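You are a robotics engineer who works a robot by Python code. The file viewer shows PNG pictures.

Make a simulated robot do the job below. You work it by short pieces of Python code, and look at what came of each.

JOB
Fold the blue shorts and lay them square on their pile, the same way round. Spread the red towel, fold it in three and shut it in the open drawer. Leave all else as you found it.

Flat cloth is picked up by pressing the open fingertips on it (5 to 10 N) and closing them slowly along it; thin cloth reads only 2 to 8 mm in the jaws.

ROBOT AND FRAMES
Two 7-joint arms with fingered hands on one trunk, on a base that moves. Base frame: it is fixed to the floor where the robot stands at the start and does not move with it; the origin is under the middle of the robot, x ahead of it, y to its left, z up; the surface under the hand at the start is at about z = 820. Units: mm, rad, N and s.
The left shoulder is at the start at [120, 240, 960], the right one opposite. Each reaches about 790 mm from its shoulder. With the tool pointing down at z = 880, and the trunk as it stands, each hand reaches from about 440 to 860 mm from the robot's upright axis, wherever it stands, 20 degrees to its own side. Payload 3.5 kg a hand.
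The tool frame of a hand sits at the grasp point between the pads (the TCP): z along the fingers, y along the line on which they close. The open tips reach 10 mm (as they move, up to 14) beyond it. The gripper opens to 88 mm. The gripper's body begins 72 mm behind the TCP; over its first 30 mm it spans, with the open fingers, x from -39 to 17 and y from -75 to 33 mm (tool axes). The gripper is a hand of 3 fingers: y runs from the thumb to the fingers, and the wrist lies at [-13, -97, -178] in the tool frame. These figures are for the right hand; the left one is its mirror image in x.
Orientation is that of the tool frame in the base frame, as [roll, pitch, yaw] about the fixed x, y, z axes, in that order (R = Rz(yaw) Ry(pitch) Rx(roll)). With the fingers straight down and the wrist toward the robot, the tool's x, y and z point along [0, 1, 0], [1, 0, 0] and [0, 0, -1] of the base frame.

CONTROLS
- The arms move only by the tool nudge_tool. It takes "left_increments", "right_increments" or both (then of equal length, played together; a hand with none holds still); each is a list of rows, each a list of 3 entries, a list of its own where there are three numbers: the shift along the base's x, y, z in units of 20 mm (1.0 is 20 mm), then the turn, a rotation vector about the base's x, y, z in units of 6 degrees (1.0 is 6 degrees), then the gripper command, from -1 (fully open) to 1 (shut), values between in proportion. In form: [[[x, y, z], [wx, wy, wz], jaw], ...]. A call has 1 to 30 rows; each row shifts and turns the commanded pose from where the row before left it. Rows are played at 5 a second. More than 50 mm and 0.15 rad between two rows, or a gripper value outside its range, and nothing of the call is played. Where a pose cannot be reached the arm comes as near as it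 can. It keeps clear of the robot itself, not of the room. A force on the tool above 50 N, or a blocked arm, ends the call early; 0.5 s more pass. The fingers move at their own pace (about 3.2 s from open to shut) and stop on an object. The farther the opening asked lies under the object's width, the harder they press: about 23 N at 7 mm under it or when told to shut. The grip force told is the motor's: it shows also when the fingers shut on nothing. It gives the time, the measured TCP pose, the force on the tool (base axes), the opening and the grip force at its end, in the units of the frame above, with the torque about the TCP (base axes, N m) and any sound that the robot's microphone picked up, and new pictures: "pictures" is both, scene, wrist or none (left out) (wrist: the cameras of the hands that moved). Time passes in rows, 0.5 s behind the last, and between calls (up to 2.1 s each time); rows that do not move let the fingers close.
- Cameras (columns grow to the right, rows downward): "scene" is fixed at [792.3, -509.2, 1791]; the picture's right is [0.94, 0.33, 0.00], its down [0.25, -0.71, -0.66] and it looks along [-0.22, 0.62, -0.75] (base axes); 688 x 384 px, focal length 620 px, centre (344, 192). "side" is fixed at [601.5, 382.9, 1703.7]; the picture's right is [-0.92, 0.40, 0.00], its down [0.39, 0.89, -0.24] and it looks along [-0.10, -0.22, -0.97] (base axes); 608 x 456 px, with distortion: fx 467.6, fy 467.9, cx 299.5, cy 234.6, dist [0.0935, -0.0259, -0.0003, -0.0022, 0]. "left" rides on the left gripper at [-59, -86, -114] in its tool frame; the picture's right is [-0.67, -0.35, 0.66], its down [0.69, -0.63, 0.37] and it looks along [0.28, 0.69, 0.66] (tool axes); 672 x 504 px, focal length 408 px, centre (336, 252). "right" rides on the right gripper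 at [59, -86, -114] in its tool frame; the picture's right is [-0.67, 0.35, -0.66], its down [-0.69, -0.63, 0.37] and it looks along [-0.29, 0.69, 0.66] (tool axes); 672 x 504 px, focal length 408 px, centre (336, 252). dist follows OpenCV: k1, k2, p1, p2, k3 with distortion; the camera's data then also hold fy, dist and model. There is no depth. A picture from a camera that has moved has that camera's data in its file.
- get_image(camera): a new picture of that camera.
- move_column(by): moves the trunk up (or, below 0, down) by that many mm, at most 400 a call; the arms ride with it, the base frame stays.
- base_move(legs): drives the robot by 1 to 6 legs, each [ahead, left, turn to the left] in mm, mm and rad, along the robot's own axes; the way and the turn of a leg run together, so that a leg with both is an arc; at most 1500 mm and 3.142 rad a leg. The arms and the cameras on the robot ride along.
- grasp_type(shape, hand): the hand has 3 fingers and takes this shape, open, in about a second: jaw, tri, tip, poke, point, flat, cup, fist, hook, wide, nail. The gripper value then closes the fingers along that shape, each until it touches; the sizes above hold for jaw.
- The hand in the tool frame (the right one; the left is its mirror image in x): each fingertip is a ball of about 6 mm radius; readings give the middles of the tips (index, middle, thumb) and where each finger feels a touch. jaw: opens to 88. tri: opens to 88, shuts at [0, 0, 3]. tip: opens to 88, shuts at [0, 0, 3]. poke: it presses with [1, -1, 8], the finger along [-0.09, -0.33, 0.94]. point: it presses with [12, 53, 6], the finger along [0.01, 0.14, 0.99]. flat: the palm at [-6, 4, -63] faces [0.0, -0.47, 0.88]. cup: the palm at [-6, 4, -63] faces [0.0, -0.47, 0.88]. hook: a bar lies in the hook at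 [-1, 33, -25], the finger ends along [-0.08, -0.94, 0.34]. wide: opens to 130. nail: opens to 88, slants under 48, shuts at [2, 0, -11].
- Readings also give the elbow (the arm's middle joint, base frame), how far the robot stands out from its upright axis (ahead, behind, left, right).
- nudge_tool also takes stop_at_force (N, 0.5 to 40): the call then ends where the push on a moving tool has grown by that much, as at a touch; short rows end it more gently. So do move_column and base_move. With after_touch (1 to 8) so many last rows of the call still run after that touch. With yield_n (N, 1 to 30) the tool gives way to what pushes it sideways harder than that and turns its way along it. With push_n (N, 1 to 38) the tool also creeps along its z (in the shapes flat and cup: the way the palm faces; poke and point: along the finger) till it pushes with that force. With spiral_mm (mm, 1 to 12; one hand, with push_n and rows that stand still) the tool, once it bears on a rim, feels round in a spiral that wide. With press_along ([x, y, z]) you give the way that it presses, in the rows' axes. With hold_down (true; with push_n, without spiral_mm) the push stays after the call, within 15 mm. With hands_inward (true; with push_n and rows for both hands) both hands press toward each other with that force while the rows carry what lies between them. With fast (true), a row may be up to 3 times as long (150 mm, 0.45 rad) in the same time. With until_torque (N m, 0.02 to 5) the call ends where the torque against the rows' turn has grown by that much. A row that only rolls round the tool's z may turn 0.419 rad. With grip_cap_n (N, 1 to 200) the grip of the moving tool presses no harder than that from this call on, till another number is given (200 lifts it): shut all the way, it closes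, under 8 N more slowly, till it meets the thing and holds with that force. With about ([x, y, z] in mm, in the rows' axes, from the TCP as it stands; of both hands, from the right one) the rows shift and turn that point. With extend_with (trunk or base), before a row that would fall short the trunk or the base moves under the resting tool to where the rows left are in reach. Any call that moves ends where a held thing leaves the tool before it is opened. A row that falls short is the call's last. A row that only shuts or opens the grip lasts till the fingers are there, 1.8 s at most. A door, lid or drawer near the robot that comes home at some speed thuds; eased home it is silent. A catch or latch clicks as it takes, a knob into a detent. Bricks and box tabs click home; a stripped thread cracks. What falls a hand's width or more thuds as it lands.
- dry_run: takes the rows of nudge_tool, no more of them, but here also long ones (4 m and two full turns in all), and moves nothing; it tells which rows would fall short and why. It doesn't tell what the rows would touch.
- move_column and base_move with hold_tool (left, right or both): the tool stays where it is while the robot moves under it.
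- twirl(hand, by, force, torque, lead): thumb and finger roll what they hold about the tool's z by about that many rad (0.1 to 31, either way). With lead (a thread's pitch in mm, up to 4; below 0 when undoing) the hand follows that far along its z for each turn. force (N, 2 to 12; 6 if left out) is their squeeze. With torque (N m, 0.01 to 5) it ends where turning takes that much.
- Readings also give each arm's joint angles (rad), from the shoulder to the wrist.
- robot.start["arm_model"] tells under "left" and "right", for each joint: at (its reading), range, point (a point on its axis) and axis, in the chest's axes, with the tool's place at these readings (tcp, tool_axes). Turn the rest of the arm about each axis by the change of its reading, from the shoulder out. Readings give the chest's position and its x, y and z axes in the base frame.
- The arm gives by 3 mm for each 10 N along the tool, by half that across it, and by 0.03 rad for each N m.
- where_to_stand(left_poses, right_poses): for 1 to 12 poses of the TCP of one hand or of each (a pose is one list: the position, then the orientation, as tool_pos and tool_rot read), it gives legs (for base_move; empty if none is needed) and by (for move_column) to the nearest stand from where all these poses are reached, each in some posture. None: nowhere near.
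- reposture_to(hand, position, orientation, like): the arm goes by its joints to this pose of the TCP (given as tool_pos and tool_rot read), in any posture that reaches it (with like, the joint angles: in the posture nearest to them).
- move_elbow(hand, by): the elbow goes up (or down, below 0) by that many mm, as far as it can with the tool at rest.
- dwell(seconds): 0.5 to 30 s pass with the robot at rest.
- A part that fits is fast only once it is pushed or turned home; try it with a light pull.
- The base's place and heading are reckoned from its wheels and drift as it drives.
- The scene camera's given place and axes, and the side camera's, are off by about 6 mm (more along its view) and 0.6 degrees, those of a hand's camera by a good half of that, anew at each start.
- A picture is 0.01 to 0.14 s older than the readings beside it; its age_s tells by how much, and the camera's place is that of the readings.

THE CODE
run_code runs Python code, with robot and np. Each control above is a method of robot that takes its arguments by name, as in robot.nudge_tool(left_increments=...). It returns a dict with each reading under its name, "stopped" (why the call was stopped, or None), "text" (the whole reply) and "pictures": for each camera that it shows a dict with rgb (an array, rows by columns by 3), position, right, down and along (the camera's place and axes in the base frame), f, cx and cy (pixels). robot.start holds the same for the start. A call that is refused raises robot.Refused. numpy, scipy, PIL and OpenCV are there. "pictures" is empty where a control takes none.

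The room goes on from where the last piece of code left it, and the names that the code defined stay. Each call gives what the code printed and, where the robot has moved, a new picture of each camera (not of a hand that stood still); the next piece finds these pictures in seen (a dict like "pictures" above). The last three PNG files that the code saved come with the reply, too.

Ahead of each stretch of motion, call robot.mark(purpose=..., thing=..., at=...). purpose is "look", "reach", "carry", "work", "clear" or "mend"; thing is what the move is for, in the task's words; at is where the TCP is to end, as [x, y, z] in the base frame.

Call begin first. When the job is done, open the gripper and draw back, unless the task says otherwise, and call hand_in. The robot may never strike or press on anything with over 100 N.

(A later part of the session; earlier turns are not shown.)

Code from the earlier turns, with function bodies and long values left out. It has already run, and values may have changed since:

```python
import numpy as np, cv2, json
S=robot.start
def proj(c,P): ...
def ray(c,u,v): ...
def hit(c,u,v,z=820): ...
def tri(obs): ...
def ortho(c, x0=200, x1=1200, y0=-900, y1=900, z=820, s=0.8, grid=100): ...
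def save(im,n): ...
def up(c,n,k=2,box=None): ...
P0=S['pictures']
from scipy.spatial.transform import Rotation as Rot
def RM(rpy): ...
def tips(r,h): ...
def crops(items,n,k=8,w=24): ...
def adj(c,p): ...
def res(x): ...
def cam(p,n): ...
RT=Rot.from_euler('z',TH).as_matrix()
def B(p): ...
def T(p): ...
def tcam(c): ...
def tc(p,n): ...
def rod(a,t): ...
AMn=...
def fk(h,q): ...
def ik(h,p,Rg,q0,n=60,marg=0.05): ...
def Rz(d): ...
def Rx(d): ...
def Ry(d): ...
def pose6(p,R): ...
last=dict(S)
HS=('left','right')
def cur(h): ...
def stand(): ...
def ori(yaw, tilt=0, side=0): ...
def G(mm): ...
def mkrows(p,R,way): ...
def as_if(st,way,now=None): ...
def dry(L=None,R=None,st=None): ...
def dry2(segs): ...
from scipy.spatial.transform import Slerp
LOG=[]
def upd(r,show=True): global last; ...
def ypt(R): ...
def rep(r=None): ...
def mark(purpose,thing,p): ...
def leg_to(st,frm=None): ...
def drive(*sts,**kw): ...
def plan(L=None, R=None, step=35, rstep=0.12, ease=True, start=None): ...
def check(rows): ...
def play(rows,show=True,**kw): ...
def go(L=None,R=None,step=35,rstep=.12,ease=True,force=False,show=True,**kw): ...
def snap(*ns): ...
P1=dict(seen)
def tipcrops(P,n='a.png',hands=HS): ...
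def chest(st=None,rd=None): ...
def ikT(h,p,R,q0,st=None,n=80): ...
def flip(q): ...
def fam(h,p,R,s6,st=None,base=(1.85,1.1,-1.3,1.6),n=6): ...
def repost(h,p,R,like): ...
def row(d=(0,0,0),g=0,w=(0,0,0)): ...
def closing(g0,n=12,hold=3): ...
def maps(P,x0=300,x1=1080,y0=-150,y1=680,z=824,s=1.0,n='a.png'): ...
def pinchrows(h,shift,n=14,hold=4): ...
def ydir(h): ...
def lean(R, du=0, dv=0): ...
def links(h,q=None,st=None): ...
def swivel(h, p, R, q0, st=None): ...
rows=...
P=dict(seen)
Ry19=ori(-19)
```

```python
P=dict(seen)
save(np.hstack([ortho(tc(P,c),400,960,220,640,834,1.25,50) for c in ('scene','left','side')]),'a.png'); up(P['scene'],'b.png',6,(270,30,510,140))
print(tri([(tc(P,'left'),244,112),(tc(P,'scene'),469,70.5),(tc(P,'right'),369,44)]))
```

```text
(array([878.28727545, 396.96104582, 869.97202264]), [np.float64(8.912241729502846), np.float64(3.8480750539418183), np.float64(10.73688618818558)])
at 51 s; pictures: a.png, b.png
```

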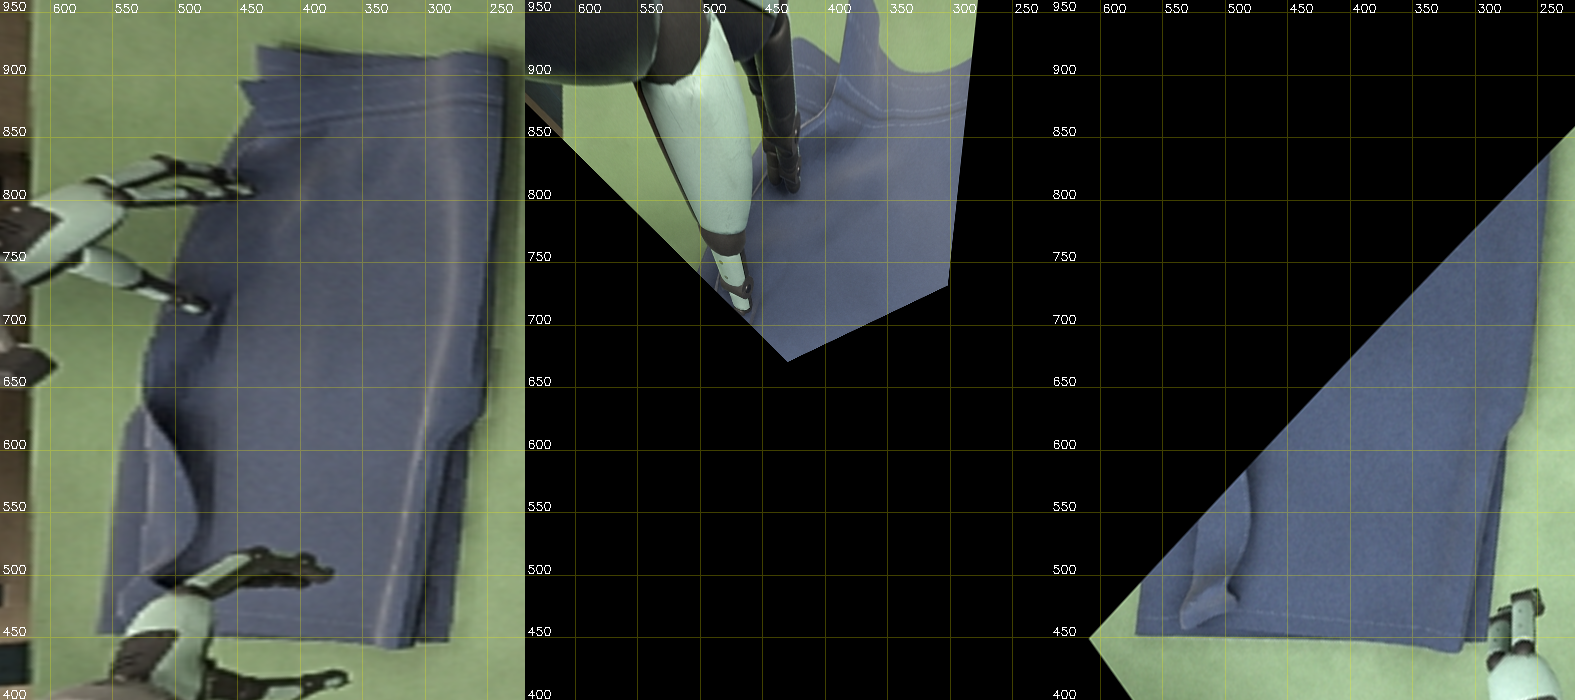

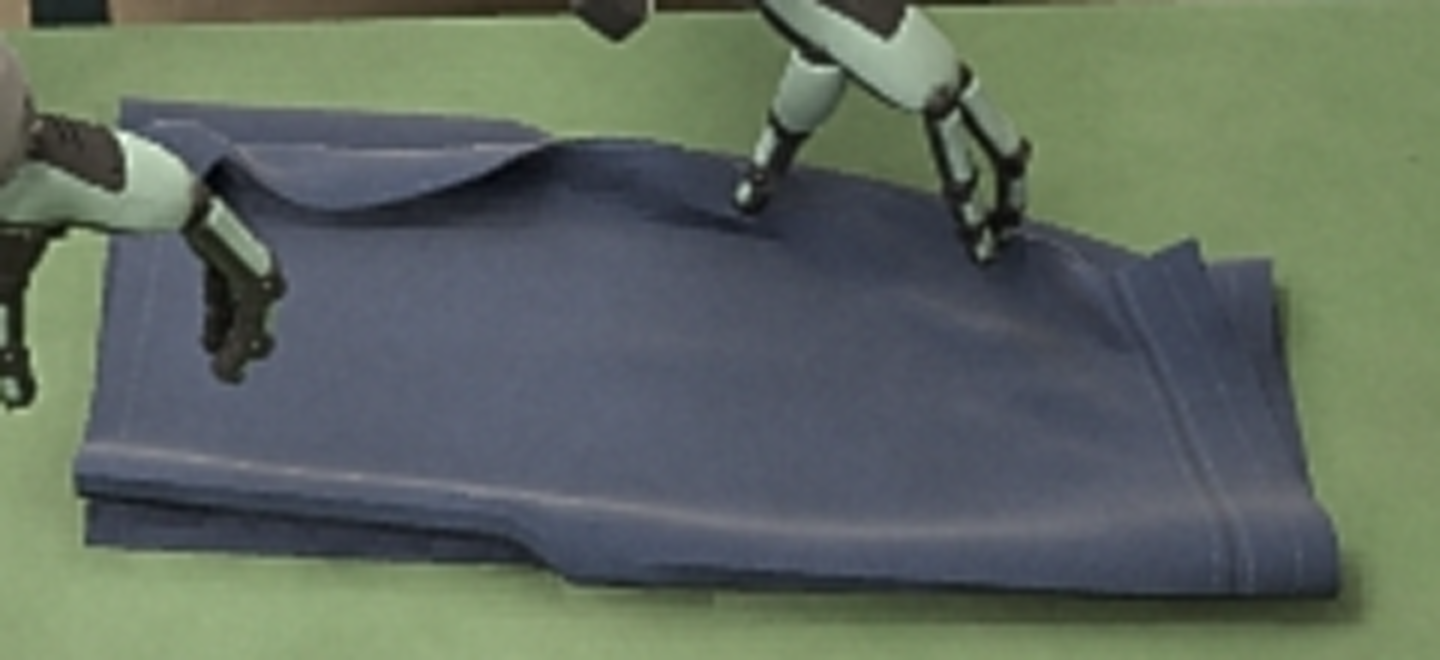

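```python
A=[((800,432,844),Ry19,-1),((835,438,843),Ry19,-1),((852,466,843),Ry19,-1)]
Bk=[((800,490,875),ori(-22,-5),G(60)),((700,490,865),ori(-25,-12),G(25)),((665,495,843),ori(-28,-15),G(12))]
for yaw,tl in [(-30,-30),(-45,-30),(-19,-30),(-60,-20),(-30,-20)]:
    C=[((590,518,842),ori(yaw,tl*.8),G(12)),((520,540,842),ori(yaw,tl),G(12)),((470,575,842),ori(yaw,tl),G(12)),((455,595,846),ori(yaw,tl),G(12))]
    print(yaw,tl,check(plan(A+Bk+C,step=25))[1][:200])
    q,e,Ps=ikT('left',C[-1][0],C[-1][1],last['left_joint angles']); print(q.round(2),round(e),Ps[3].round())
```

```text
-30 -30 left hand would fall short: row 22, 23, 24, 25 (row 22: joint 4 at its end (1 is at the shoulder); short by 20.0 mm and 0.0 rad; the last pose is in reach with the trunk moved by 150.0 mm; with extend
[ 0.75  2.13 -0.15  2.45  2.67 -1.7   1.52] 71 [ 510.  818. 1113.]
-45 -30 left hand would fall short: row 22, 23, 24, 25 (row 22: joint 4 at its end (1 is at the shoulder); short by 20.0 mm and 0.0 rad; the last pose is in reach with the trunk moved by 150.0 mm; with extend
[ 0.73  2.51 -0.36  2.43  2.76 -1.26  0.69] 67 [ 439.  792. 1190.]
-19 -30 left hand would fall short: row 22, 23, 24, 25 (row 22: joint 4 at its end (1 is at the shoulder); short by 21.0 mm and 0.0 rad; the last pose is in reach with the trunk moved by 150.0 mm; with extend
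[ 0.78  2.13 -0.17  2.45  2.68 -1.74  1.73] 71 [ 509.  819. 1112.]
-60 -20 left hand would fall short: row 21, 22, 23, 24, 25, 26 (row 21: joint 2, 4 at its end (1 is at the shoulder); short by 9.0 mm and 0.0 rad; the last pose is in reach with the trunk moved by 150.0 mm; w
[-0.79  1.68  1.43  2.33  2.63 -1.77  0.88] 89 [ 493.  877. 1037.]
-30 -20 left hand would fall short: row 20, 21, 22, 23, 24, 25 (row 20: joint 4 at its end (1 is at the shoulder); short by 9.0 mm and 0.0 rad; the last pose is in reach with the trunk moved by 200.0 mm; with
[-0.57  1.71  1.3   2.36  2.64 -1.98  1.6 ] 92 [ 506.  869. 1030.]
at 51 s; pictures: scene, side
```

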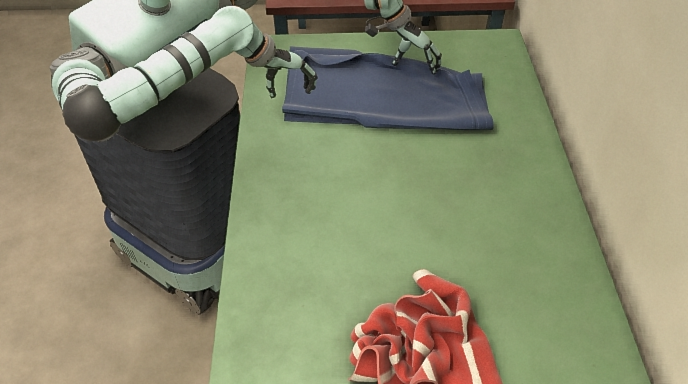

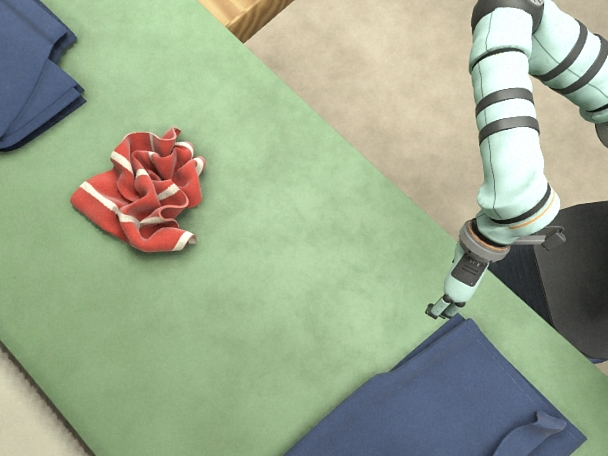

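```python
mark('mend','blue shorts',(852,470,900))
r=go(L=A+[((852,476,862),Ry19,-1),((830,470,905),Ry19,-1)],step=14,ease=False)
c=tc(P1,'side')
for z in (790,760,730,700,670): print(z,[hit(c,u,v,z).round()[:2].tolist() for u,v in [(226.5,27),(262,0),(243.5,43),(294,0),(245,11),(227,0)]])
```

```text
t 54.0 stopped: None stand [ 70.9 529.4 -38.2] chest [-43.4, 495.3, 974.0]
  left [830.4 469.7 904.3] [-18.9   0.2   0.1] F [-0.7 -1.3 -1.7] gap 85.6 grip 0.1 q [1.95, 1.67, -1.4, 1.67, 1.76, -1.4, 1.26]
  right [472.4 229.3 959.8] [15.1  0.1 -0.1] F [ 2.3  1.  -0.3] gap 58.9 grip 0.2 q [2.27, 1.03, -1.3, 1.96, -1.81, 1.27, -2.89]
  > left joints allow a turn about the tool's z of: [1.745, -1.745]
  > stops so far: 1
790 [[329.0, -470.0], [226.0, -464.0], [329.0, -415.0], [175.0, -414.0], [272.0, -470.0], [282.0, -518.0]]
760 [[317.0, -490.0], [211.0, -484.0], [317.0, -433.0], [158.0, -432.0], [258.0, -490.0], [269.0, -540.0]]
730 [[305.0, -510.0], [195.0, -504.0], [304.0, -452.0], [141.0, -451.0], [244.0, -510.0], [255.0, -561.0]]
700 [[292.0, -530.0], [180.0, -524.0], [292.0, -470.0], [124.0, -469.0], [230.0, -530.0], [241.0, -583.0]]
670 [[280.0, -550.0], [164.0, -543.0], [280.0, -488.0], [106.0, -487.0], [216.0, -551.0], [228.0, -604.0]]
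at 54 s; pictures: scene, left, side
```

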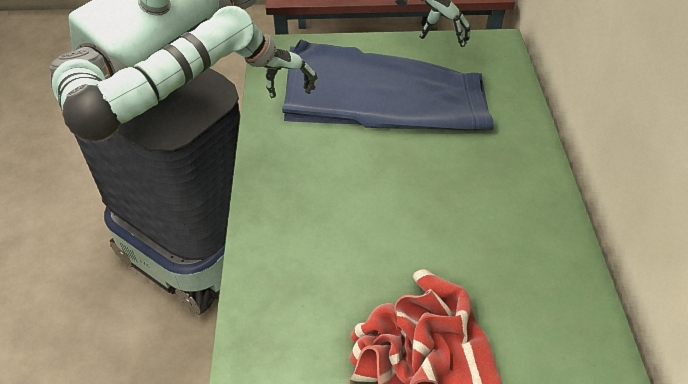

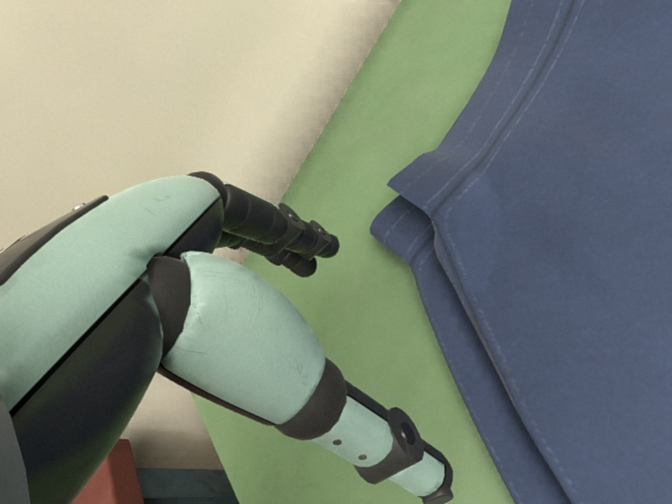

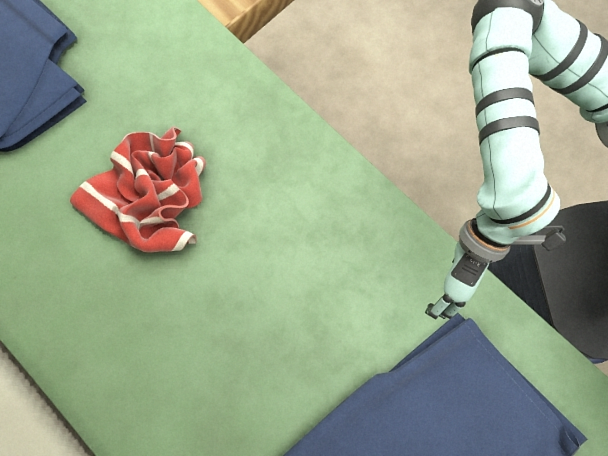

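```python
P=dict(seen)
save(np.hstack([ortho(tc(P,c),400,960,220,640,832,1.25,50) for c in ('scene','left','side')]),'a.png'); up(P['scene'],'b.png',6,(270,30,510,140)); up(P['side'],'c.png',9,(440,300,608,456))
```

```text
at 54 s; pictures: a.png, b.png, c.png
```

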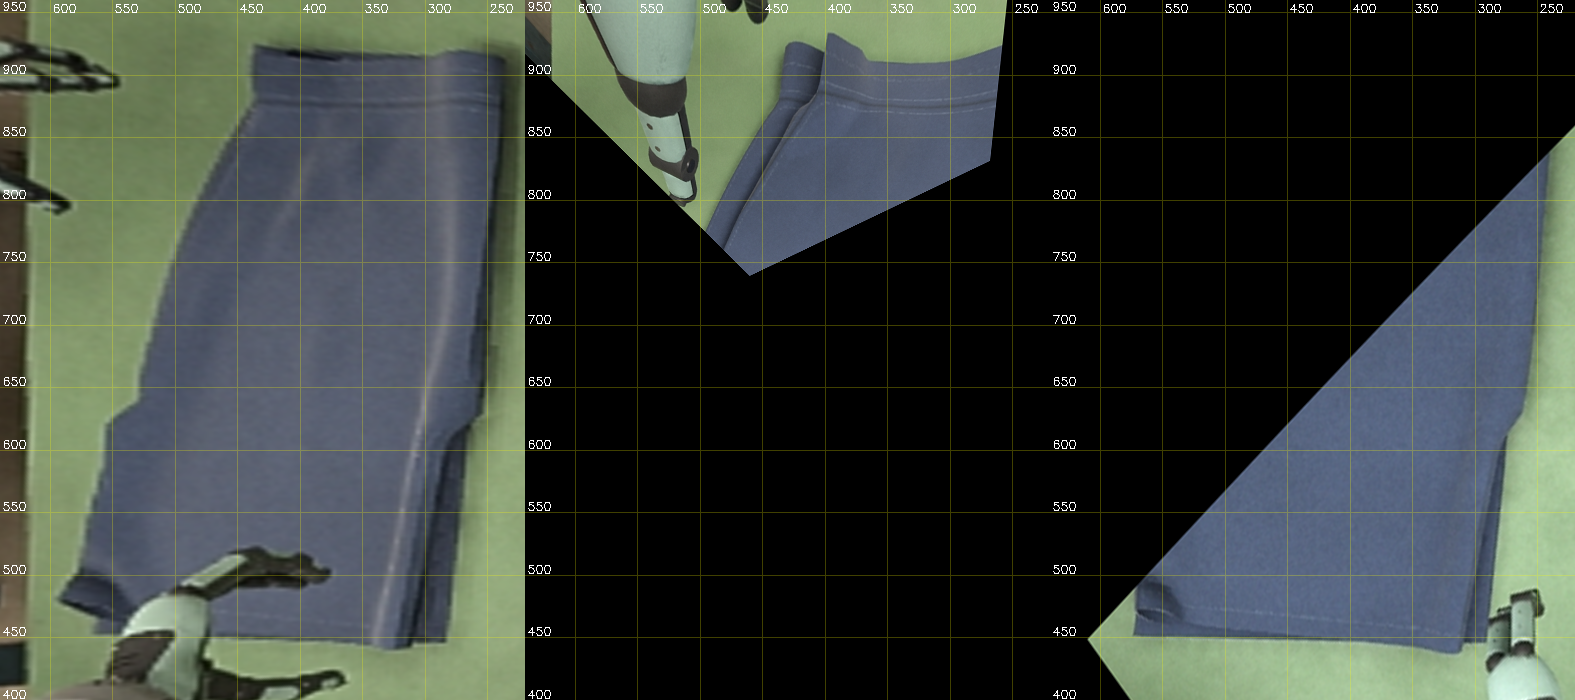

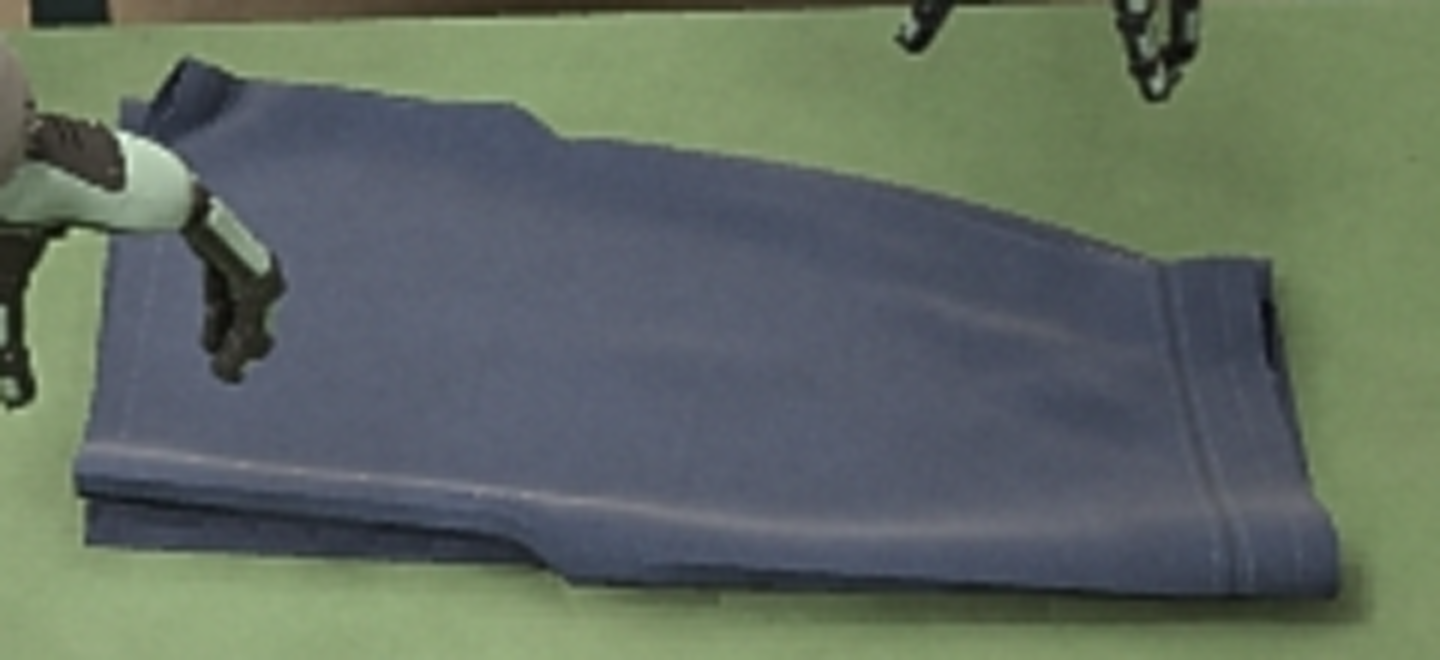

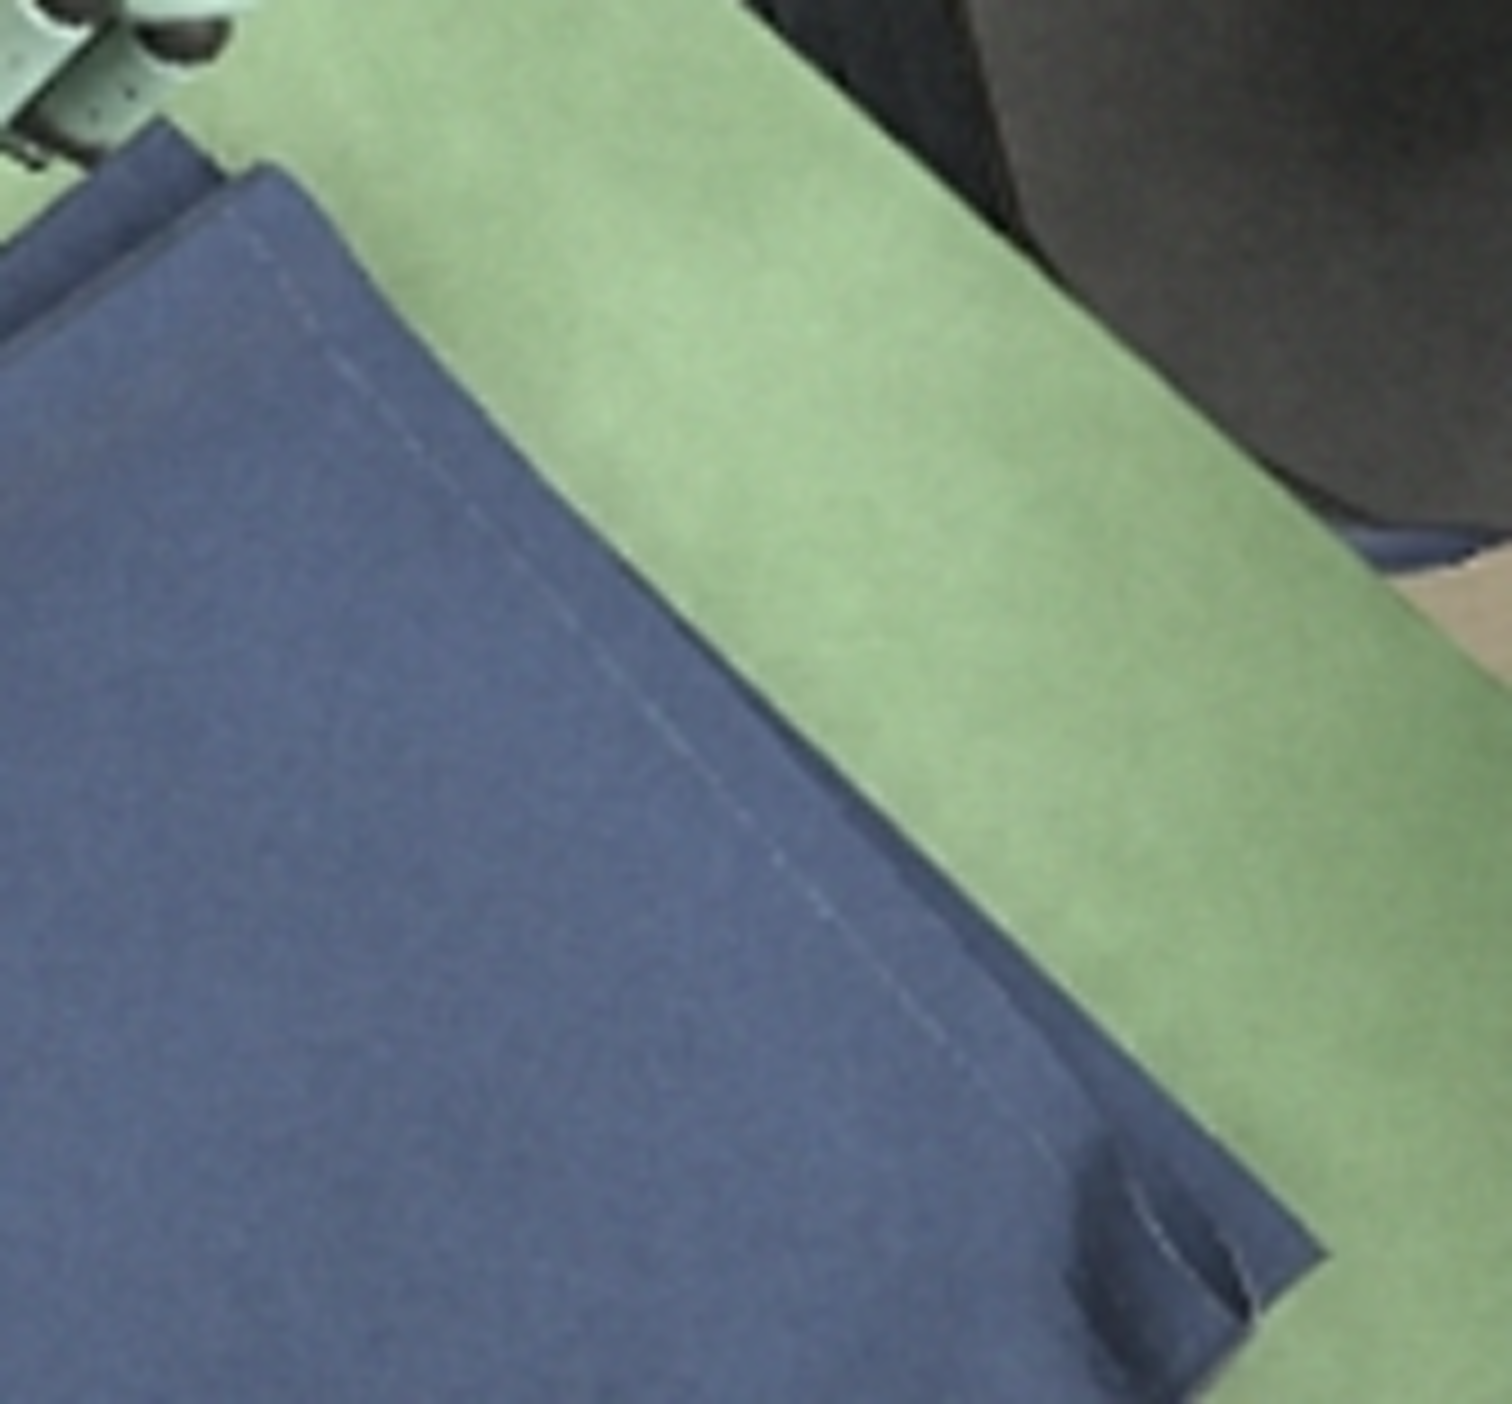

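```python
up(P0['right'],'a.png',7,(380,110,540,290)); up(P1['right'],'b.png',9,(430,120,570,210))
save(np.hstack([ortho(tc(P0,'side'),550,950,-850,-470,850,1.8,50),ortho(tc(P0,'right'),550,950,-850,-470,850,1.8,50)]),'c.png')
```

```text
at 54 s; pictures: a.png, b.png, c.png
```

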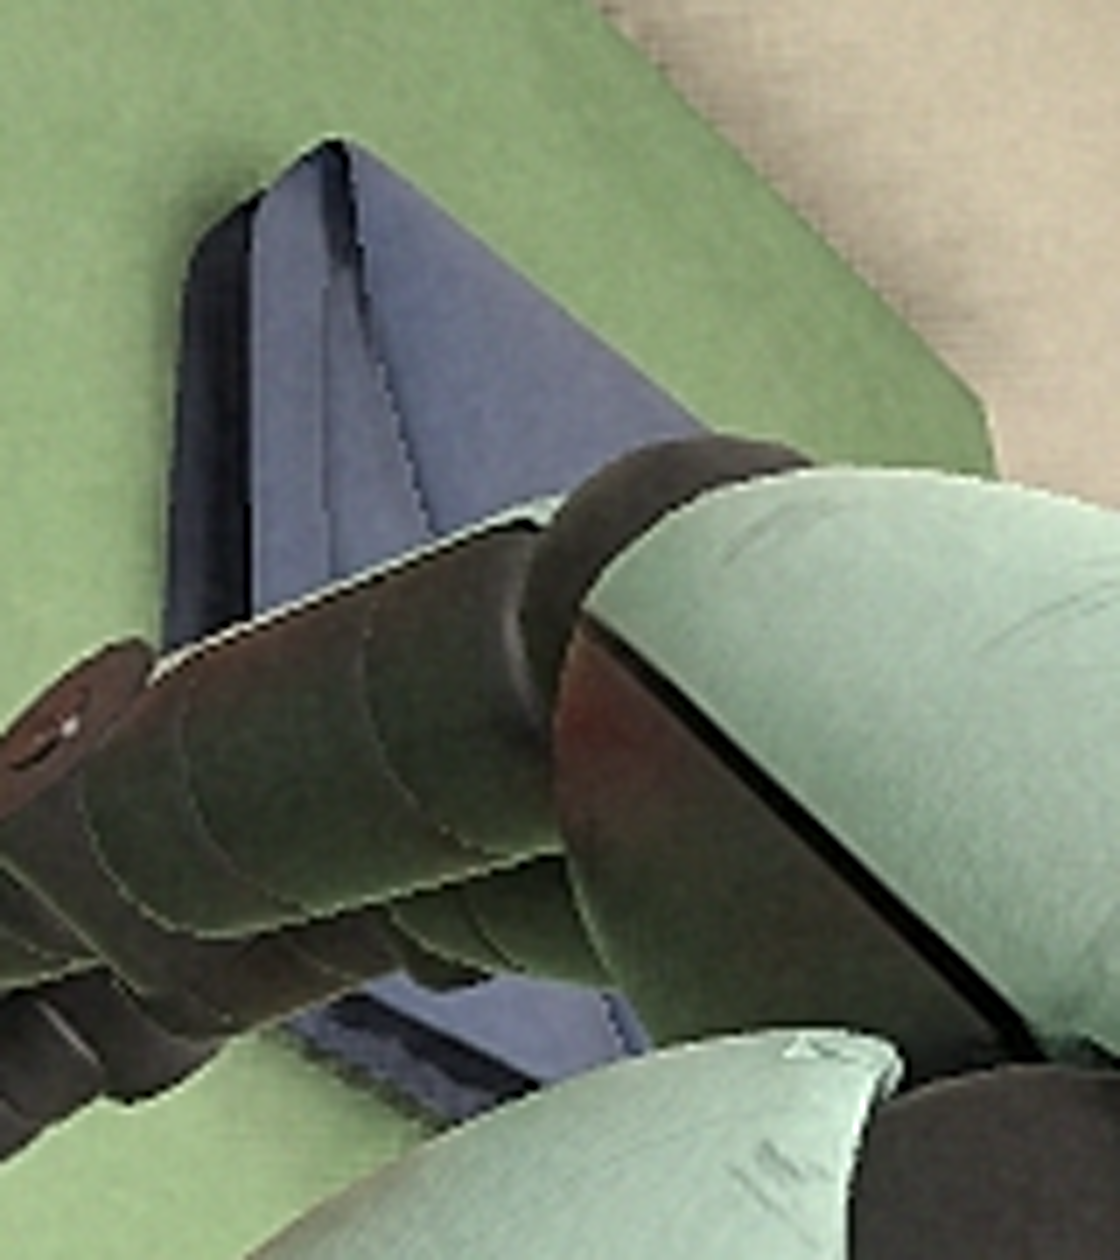

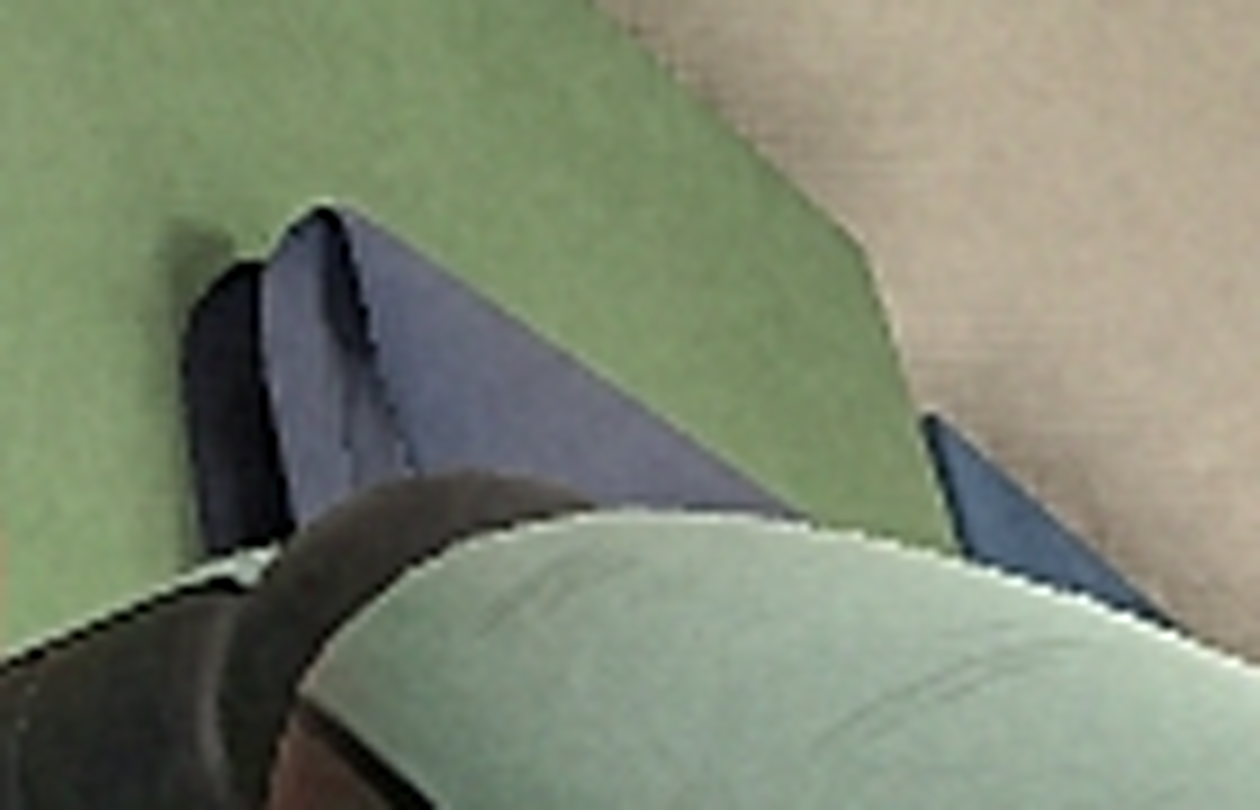

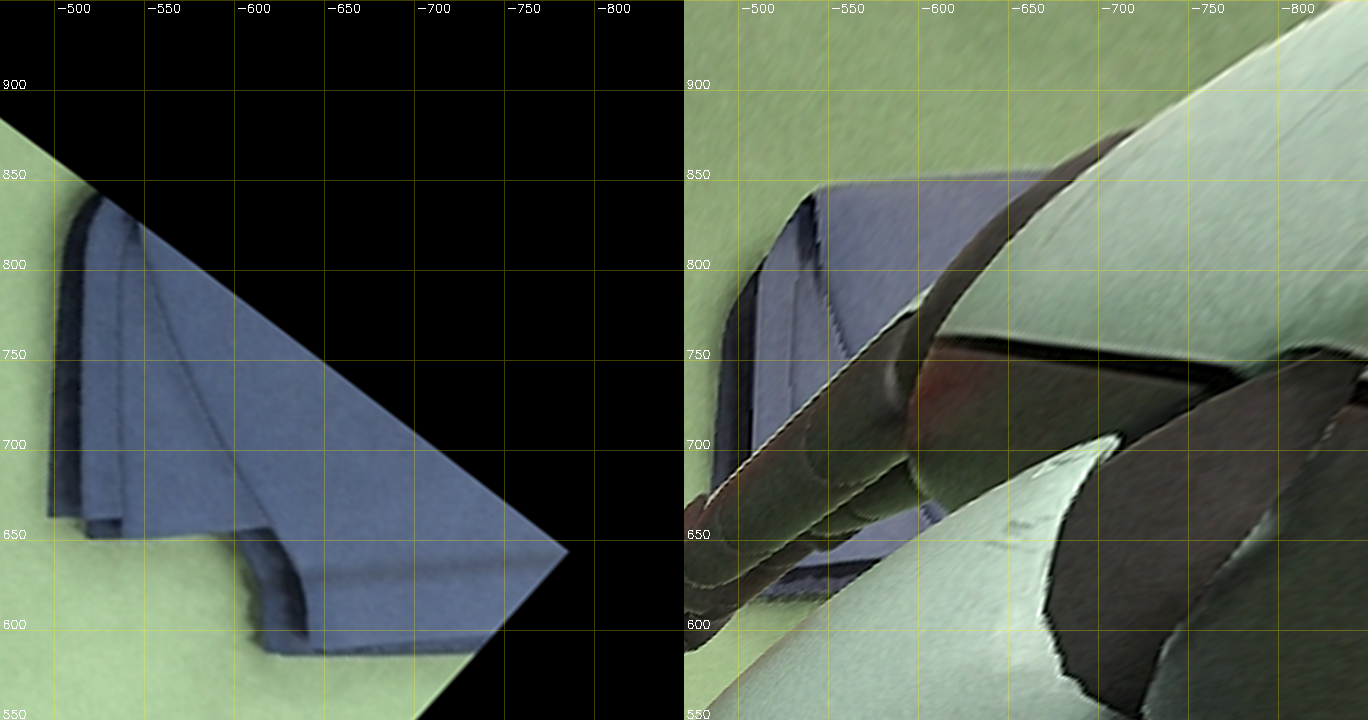

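```python
# right-camera picture taken at 45 s is gone from seen; rebuild its pose from the log
def handcam(h,rd):
    c=P0[h]; R0_=RM(S[h+'_tool_rot']); R1=RM(rd[h+'_tool_rot']); D=R1@R0_.T
    d=dict(c); d['position']=np.array(rd[h+'_tool_pos'])+D@(c['position']-np.array(S[h+'_tool_pos']))
    for k in ('right','down','along'): d[k]=D@c[k]
    return tcam(d)
rd=[l for l in LOG if abs(l['t']-45.3)<.05][0]; c45=handcam('right',rd)
p,e=tri([(c45,523,144),(tc(P0,'scene'),514,0.5)]); print('bench corner',p.round(),e)
for uv in [(385,15),(487,78),(290,0)]: print(hit(c45,*uv,850).round())
print(hit(tc(P0,'scene'),266,8,850).round())
# second fold from a square stand
for st in [(82,335,0),(75,335,0)]:
  for yl,yr in [(-15,15),(-20,20),(-15,10)]:
    oL=fam('left',(885,395,835),ori(yl),-1,st); oB=fam('right',(882,268,838),ori(yr),-1,st); oA=fam('right',(882,268,838),ori(yr),1,st)
    print(st,yl,yr,[None if o is None else o[1].round(2).tolist() for o in (oL,oB,oA)])
```

```text
bench corner [1056.  701.  858.] [np.float64(4.404449626696964), np.float64(4.404449626697034)]
[770. 823. 850.]
[1039.  821.  850.]
[610. 764. 850.]
[387. 713. 850.]
(82, 335, 0) -15 15 [[2.0, 0.44, -1.28, 0.51, 1.74, -1.18, 0.61], [1.99, 0.51, -1.31, 0.62, 1.75, -1.18, 0.65], None]
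(82, 335, 0) -20 20 [[2.01, 0.44, -1.32, 0.48, 1.85, -1.15, 0.45], [2.0, 0.51, -1.34, 0.59, 1.85, -1.15, 0.5], [1.89, 0.46, -0.9, 0.58, -2.37, 1.31, 2.93]]
(82, 335, 0) -15 10 [[2.0, 0.44, -1.28, 0.51, 1.74, -1.18, 0.61], [2.0, 0.51, -1.34, 0.63, 1.71, -1.2, 0.79], [2.14, 0.51, -1.8, 0.65, -1.61, 1.02, -2.95]]
(75, 335, 0) -15 15 [[2.02, 0.34, -1.24, 0.3, 1.77, -1.17, 0.47], [2.0, 0.45, -1.28, 0.49, 1.76, -1.18, 0.57], [1.88, 0.36, -0.65, 0.48, -2.67, 1.36, 2.93]]
(75, 335, 0) -20 20 [[2.02, 0.32, -1.18, 0.22, 1.8, -1.17, 0.3], [2.01, 0.44, -1.32, 0.44, 1.87, -1.15, 0.41], [1.97, 0.42, -1.1, 0.44, -2.12, 1.21, 2.9]]
(75, 335, 0) -15 10 [[2.02, 0.34, -1.24, 0.3, 1.77, -1.17, 0.47], [2.01, 0.45, -1.32, 0.51, 1.73, -1.19, 0.71], None]
at 54 s; pictures: none, as the robot has not moved
```

```python
def report(h,p,R,st,tag=''):
    s=f'{h} {tag} {np.round(p)}:'
    for s6,nm in ((-1,'B'),(1,'A')):
        best=[]
        for base in ((1.85,1.1,-1.3,1.6),(1.2,1.2,-.6,1.6)):
            o=fam(h,p,R,s6,st,base)
            if o is not None:
                sw=swivel(h,np.array(p,float),R,o[1],st)
                if sw:
                    b=max(sw,key=lambda a:a[1]); best=[int(sw[0][0][2]),int(sw[-1][0][2]),'best',int(b[0][2]),b[2].tolist()]; break
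        s+=f' {nm} {best}'
    print(s)
stP=(72,-230,-22)
for yl,yr in [(-35,-15),(-25,0)]:
    for u,z,t in [(800,1060,50),(657,878,42)]:
        report('left',(u,-560,z),ori(yl,t),stP,(yl,t)); report('right',(u,-735,z),ori(yr,t),stP,(yr,t))
    stG=(-260,480,-10)
    report('left',(318,525,828),ori(yl,50),stG,'grab'); report('right',(318,350,828),ori(yr,50),stG,'grab')
```

```text
left (-35, 50) [ 800 -560 1060]: B [906, 1177, 'best', 1012, [1.99, 0.56, -1.0, 1.17, 0.59, -1.04, 1.39]] A [1101, 1178, 'best', 1163, [2.64, 0.51, -2.28, 1.17, -2.7, 0.63, -1.2]]
right (-15, 50) [ 800 -735 1060]: B [919, 1150, 'best', 998, [1.84, 0.89, -0.85, 1.06, 0.76, -0.7, 0.93]] A [968, 1128, 'best', 1063, [2.12, 0.99, -1.48, 1.07, -2.66, 0.52, -2.06]]
left (-35, 42) [ 657 -560  878]: B [755, 1164, 'best', 877, [1.58, 0.43, -0.98, 1.7, 0.44, -1.6, 1.71]] A [762, 971, 'best', 825, [1.42, 0.28, -0.77, 1.7, 2.51, 1.56, -2.61]]
right (-15, 42) [ 657 -735  878]: B [739, 1123, 'best', 743, [1.0, 0.35, 0.24, 1.82, 0.65, -1.26, 0.34]] A [1086, 1130, 'best', 1113, [2.44, 1.25, -2.42, 1.83, 2.76, 0.81, -0.94]]
left grab [318 525 828]: B [682, 1090, 'best', 682, [0.49, 0.42, -0.04, 2.38, 0.65, -1.0, 0.4]] A [797, 1092, 'best', 838, [0.72, 1.17, -0.54, 2.4, 2.73, 0.88, -2.07]]
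right grab [318 350 828]: B [684, 986, 'best', 687, [0.8, 0.06, -0.58, 2.08, -0.4, -1.53, 1.17]] A [680, 1101, 'best', 810, [1.3, 0.56, -1.08, 2.11, 1.89, 2.2, -2.59]]
left (-25, 50) [ 800 -560 1060]: B [914, 1170, 'best', 1027, [2.07, 0.5, -1.1, 1.11, 0.59, -1.25, 1.59]] A [915, 983, 'best', 938, [1.81, 0.18, -0.36, 1.1, 2.58, 1.26, -2.75]]
right (0, 50) [ 800 -735 1060]: B [940, 1084, 'best', 998, [1.83, 0.89, -0.78, 0.9, 1.47, -0.52, 0.09]] A [1059, 1131, 'best', 1086, [2.25, 0.99, -1.84, 0.91, -0.24, 0.1, 2.26]]
left (-25, 42) [ 657 -560  878]: B [764, 1157, 'best', 941, [1.82, 0.43, -1.25, 1.63, 0.67, -1.85, 2.12]] A [764, 990, 'best', 863, [1.57, 0.29, -0.94, 1.62, 2.4, 1.83, -2.49]]
right (0, 42) [ 657 -735  878]: B [776, 1098, 'best', 776, [0.97, 0.66, 0.11, 1.7, 1.09, -1.06, 0.19]] A [1029, 1114, 'best', 1070, [2.19, 1.41, -2.09, 1.73, 2.42, 0.4, -0.67]]
left grab [318 525 828]: B [658, 1086, 'best', 658, [0.47, 0.03, -0.0, 2.42, 0.47, -1.14, 0.22]] A [685, 1105, 'best', 705, [0.54, 0.58, -0.26, 2.43, 2.76, 1.12, -2.82]]
right grab [318 350 828]: B [672, 1064, 'best', 673, [0.67, -0.01, -0.39, 2.18, -0.16, -1.17, 0.7]] A [681, 1146, 'best', 730, [0.94, 0.47, -0.7, 2.19, 2.24, 1.5, -2.63]]
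at 54 s; pictures: none, as the robot has not moved
```

```python
def track(h,q,poses,cp,ca,k=0.,pw=1,W=np.ones(7),qn=None):
    rg=AMn[h]['rg'];mid=rg.mean(1) if qn is None else qn;hw=(rg[:,1]-rg[:,0])/2; q=np.array(q,float); out=[]
    for p,R in poses:
        pc=ca.T@(p-cp);Rc=ca.T@R
        for it in range(4):
            x,Rr,Ps,As=fk(h,q); e=np.r_[pc-x,200*Rot.from_matrix(Rc@Rr.T).as_rotvec()]
            J=np.vstack([np.cross(As,x-Ps).T,200*As.T])*W; Ji=J.T@np.linalg.inv(J@J.T+30*np.eye(6))
            dq=Ji@e
            if it==0:
                z=(q-mid)/hw; gq=-k*np.sign(z)*np.abs(z)**pw/hw*W; dq=dq+gq-Ji@(J@gq)
            q=np.clip(q+W*dq,rg[:,0]+.02,rg[:,1]-.02)
        out.append((q.copy(),cp+ca@fk(h,q)[2][3],np.linalg.norm(e)))
    return out
cases=[]
for a_,b_ in zip(LOG[:-1],LOG[1:]):
    for h in HS:
        if np.abs(np.array(a_[h+'_joint angles'])-b_[h+'_joint angles']).max()>.12 and abs(b_['t']-6)>.1 and abs(b_['t']-40.1)>.1:
            n=max(3,int((b_['t']-a_['t']-1)*5)); pa,pb=T(a_[h+'_tool_pos']),T(b_[h+'_tool_pos'])
            Rs=Slerp([0,1],Rot.from_matrix([RT.T@RM(a_[h+'_tool_rot']),RT.T@RM(b_[h+'_tool_rot'])]))(np.linspace(0,1,n+1)[1:]).as_matrix()
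            cases.append((h,a_,b_,list(zip(np.linspace(pa,pb,n+1)[1:],Rs))))
def ev(**kw):
    return np.array([track(h,a_[h+'_joint angles'],ps,*chest(rd=b_),**kw)[-1][1][2]-b_[h+'_elbow'][2] for h,a_,b_,ps in cases])
print([(c[0][0],c[2]['t'],c[2][c[0]+'_elbow'][2]) for c in cases])
for k,pw in [(0,1),(.05,1),(.2,1),(.05,3),(.2,3),(.2,7)]: print(k,pw,ev(k=k,pw=pw).round())
for w in (.5,1.5,2): print('wrist weight',w,ev(W=np.array([1,1,1,1,w,w,w])).round())
```

```text
[('l', 8.9, 1007.0), ('r', 8.9, 1046.0), ('l', 19.3, 1020.9), ('r', 19.3, 1133.0), ('l', 23.1, 1011.0), ('l', 33.1, 1024.0), ('r', 33.1, 1132.0), ('l', 39.0, 906.0), ('r', 39.0, 1100.0), ('l', 42.4, 1014.0), ('r', 42.4, 1065.0), ('l', 45.3, 1032.0), ('r', 45.3, 1097.0), ('l', 47.9, 1052.0), ('r', 47.9, 1107.0), ('l', 50.5, 1050.0), ('l', 54.0, 1057.0)]
0 1 [ 1.  5. -0. -2.  0. -0. -1. 19. -2. 12. -2.  1. -2. -5. -1.  1.  0.]
0.05 1 [ -5.   0.  -7.  -3. -14. -14.   2.   9.   2.   6.   1.  -6.   2. -13.
  -0.  -4.  -7.]
0.2 1 [-23. -10. -25.  -5. -48. -49.   7. -17.  10. -11.   9. -27.  11. -36.
   1. -17. -28.]
0.05 3 [-1.  4. -3. -1. -5. -4. -0. 16. -1.  9. -0. -1.  0. -7. -0. -0. -2.]
0.2 3 [ -8.   3. -10.   1. -18. -16.   1.   5.   3.   1.   4.  -7.   6. -13.
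   1.  -4.  -7.]
0.2 7 [-1.  8. -2.  4. -3. -2.  3. 13.  2.  5.  3. -0.  5. -5.  3.  0. -0.]
wrist weight 0.5 [ -7. -33.   1.   6.   1.   2.  -0. -47.  -8.  88.  -4.   4.  -2.  52.
   5.  -7.   0.]
wrist weight 1.5 [  5.  22.  -1.  -8.   0.  -1.  -2.  36.   2. -23.  -1.  -0.  -3. -21.
  -5.   3.   0.]
wrist weight 2 [  6.  30.  -1. -11.  -0.  -1.  -2.  48.   5. -39.   0.  -1.  -3. -27.
  -8.   3.   0.]
at 54 s; pictures: none, as the robot has not moved
```

```python
BOX={'table':([340,-1300,700],[1065,632,820]),'bench':([380,700,700],[1070,1500,852]),'box':([760,810,850],[1050,1200,1000]),'wall':([1068,-3000,0],[1300,3000,2500]),
     'drawer':([-40,-1050,640],[340,-465,790]),'pile':([590,-828,820],[852,-512,860])}
def bdist(p,b):
    d=np.maximum(np.array(b[0])-p,p-np.array(b[1])); return np.linalg.norm(np.maximum(d,0),axis=-1)+np.minimum(d.max(-1),0)
def spheres(h,q,cp,ca):
    x,R,Ps,_=fk(h,q); Ps=cp+Ps@ca.T; x=cp+ca@x; R=ca@R; sx=1 if h=='right' else -1
    pts=[Ps[2],(Ps[2]+Ps[3])/2,Ps[3],Ps[4],(Ps[4]+Ps[5])/2,Ps[5],Ps[6],x+R@[59*sx,-86,-114]]
    return np.array(pts),np.array([55,52,60,52,52,58,50,26]),['sh','upper','elbow','fore1','fore2','wrist','cuff','cam']
def poses_of(h,rows,start=None):
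    p,R=cur(h) if start is None else start; out=[]
    for r in rows:
        p=p+T(r[0])*20; R=Rot.from_rotvec(T(r[1])*np.radians(6)).as_matrix()@R; out.append((p,R))
    return out
def clear(rows,st=None,q0=None,start=None,verbose=True):
    cp,ca=chest(st); worst=1e9;qs={}
    for h,rs in rows.items():
        tr=track(h,last[h+'_joint angles'] if q0 is None else q0[h],poses_of(h,rs,None if start is None else start[h]),cp,ca,k=.05,pw=3); w=(1e9,)
        for i,(q,el,e) in enumerate(tr):
            pts,rad,nm=spheres(h,q,cp,ca)
            for bn,b in BOX.items():
                d=bdist(pts,b)-rad; j=d.argmin()
                if d[j]<w[0]: w=(round(d[j]),nm[j],bn,i)
        rg=AMn[h]['rg']; mg=min(np.minimum(q-rg[:,0],rg[:,1]-q).min() for q,_,_ in tr)
        if verbose: print('  clr',h,w,'elbow end',tr[-1][1].round(),'q',tr[-1][0].round(2).tolist(),'margin %.2f err %.0f'%(mg,max(t[2] for t in tr)))
        worst=min(worst,w[0]); qs[h]=tr[-1][0]
    return worst,qs
def go(L=None,R=None,step=35,rstep=.12,ease=True,force=False,show=True,minc=15,**kw):
    rows=plan(L,R,step,rstep,ease); ok,t=check(rows); c,_=clear(rows,verbose=False)
    if not ok or c<minc:
        print('DRY:',t); clear(rows)
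        if not force: raise RuntimeError('short')
    return play(rows,show,**kw)
st2=(80,335,0)
mark('reach','blue shorts',(880,265,840))
(pR,RR,_),(pL,RL,_)=as_if(st2,[((850,255,925),ori(20),0),((850,410,915),ori(-20),0)])
print(pR,pL)
r=repost('right',pR,RR,[2.0,0.6,-1.34,0.9,1.85,-1.15,0.5])
r=go(L=[(pL,RL,G(70))],R=[(pR,RR,G(70))],step=45)
r=drive(st2)
```

```text
[626.98112784  -9.17982163 925.        ] [722.73289239 112.70782986 915.        ]
like [ 2.12  0.69 -1.34  0.84  1.92 -1.32  0.68] 0.1
t 57.9 stopped: None stand [ 70.9 529.4 -38.2] chest [-43.3, 495.5, 974.8]
  left [830.5 469.6 904.2] [-18.9   0.1   0.1] F [ 0.3 -1.1 -1.3] gap 85.6 grip 0.0 q [1.95, 1.67, -1.4, 1.67, 1.76, -1.4, 1.26]
  right [626.9  -9.8 924.7] [-18.4  -0.1  -0.2] F [ 1.5  0.1 -1. ] gap 58.9 grip 0.1 q [2.12, 0.7, -1.34, 0.86, 1.91, -1.33, 0.7]
  > stops so far: 1
t 61.4 stopped: None stand [ 70.9 529.4 -38.2] chest [-42.9, 494.8, 974.2]
  left [723.  113.3 914.4] [-58.    0.2  -0.1] F [-1.6  0.7 -1.6] gap 73.0 grip 17.5 q [2.08, 0.68, -1.28, 0.88, 1.85, -1.33, 0.72]
  right [627.5  -9.7 924.6] [-18.   -0.    0.2] F [ 2.5  1.1 -0.1] gap 68.9 grip 0.0 q [2.12, 0.7, -1.34, 0.86, 1.92, -1.32, 0.69]
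  > left joints allow a turn about the tool's z of: [0.524, -1.047]
  > right joints allow a turn about the tool's z of: [1.047, -0.524]
  > stops so far: 1
t 64.0 stopped: None stand [ 78.4 340.6   0.4] chest [31.0, 376.3, 974.2]
  left [848.6 418.2 914.8] [-19.6   0.2  -0.1] F [-0.5 -2.8 -0.4] gap 71.0 grip 0.1 q [2.08, 0.68, -1.28, 0.87, 1.85, -1.34, 0.72]
  right [849.1 262.2 924.7] [20.5 -0.   0.2] F [ 1.6  1.9 -0.7] gap 68.9 grip 0.0 q [2.12, 0.7, -1.34, 0.87, 1.91, -1.32, 0.69]
  > stops so far: 1
at 64 s; pictures: scene, right, left, side
```

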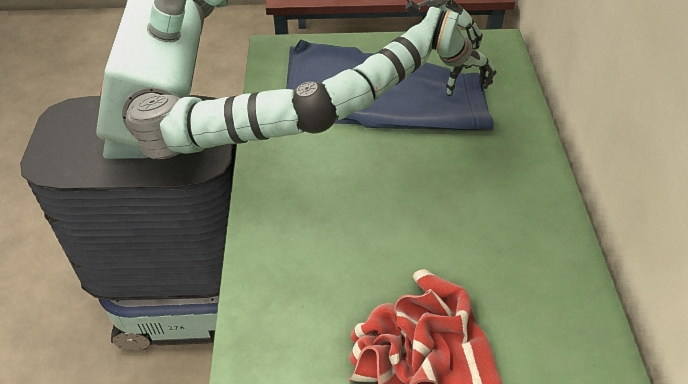

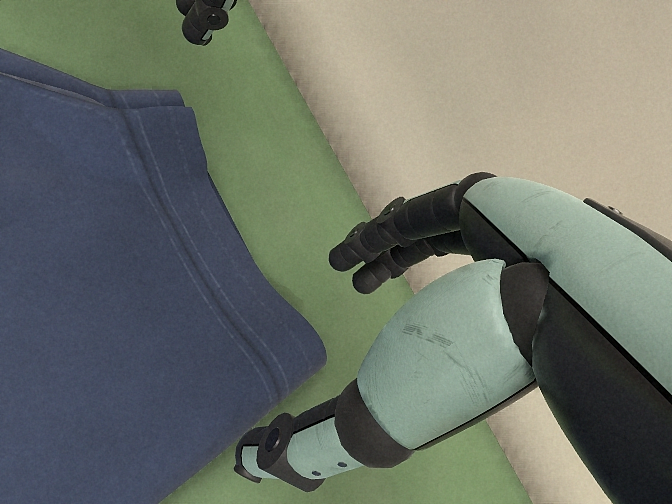

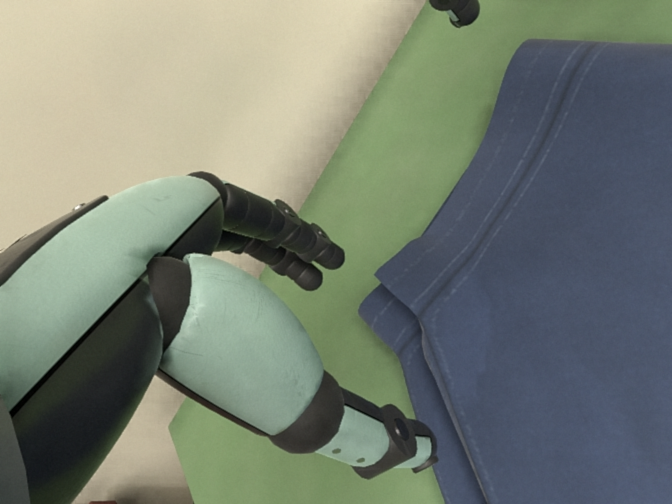

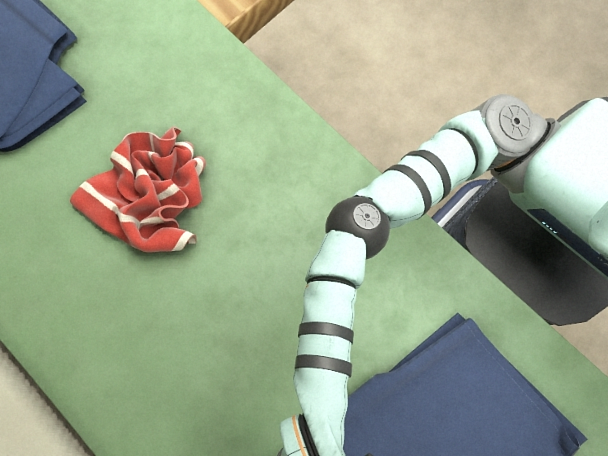

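```python
P=dict(seen); cl,cr=tc(P,'left'),tc(P,'right')
for n,a_,b_ in [('upper',(374,275),(192,108)),('lower',(359,311),(178,90)),('band',(420,320),(108,108)),('kink',(421,238),(207,168))]:
    p,e=tri([(cl,*a_),(cr,*b_)]); print(n,p.round(),np.round(e,1))
save(np.hstack([ortho(c,760,960,200,480,832,2.6,20) for c in (cl,cr)]),'a.png')
print(hit(cl,169,427,820).round())
```

```text
upper [912. 400. 851.] [0.9 0.9]
lower [927. 426. 830.] [1.7 1.7]
band [866. 407. 850.] [1.5 1.5]
kink [909. 367. 837.] [1.7 1.7]
[1059.  625.  820.]
at 64 s; pictures: a.png
```

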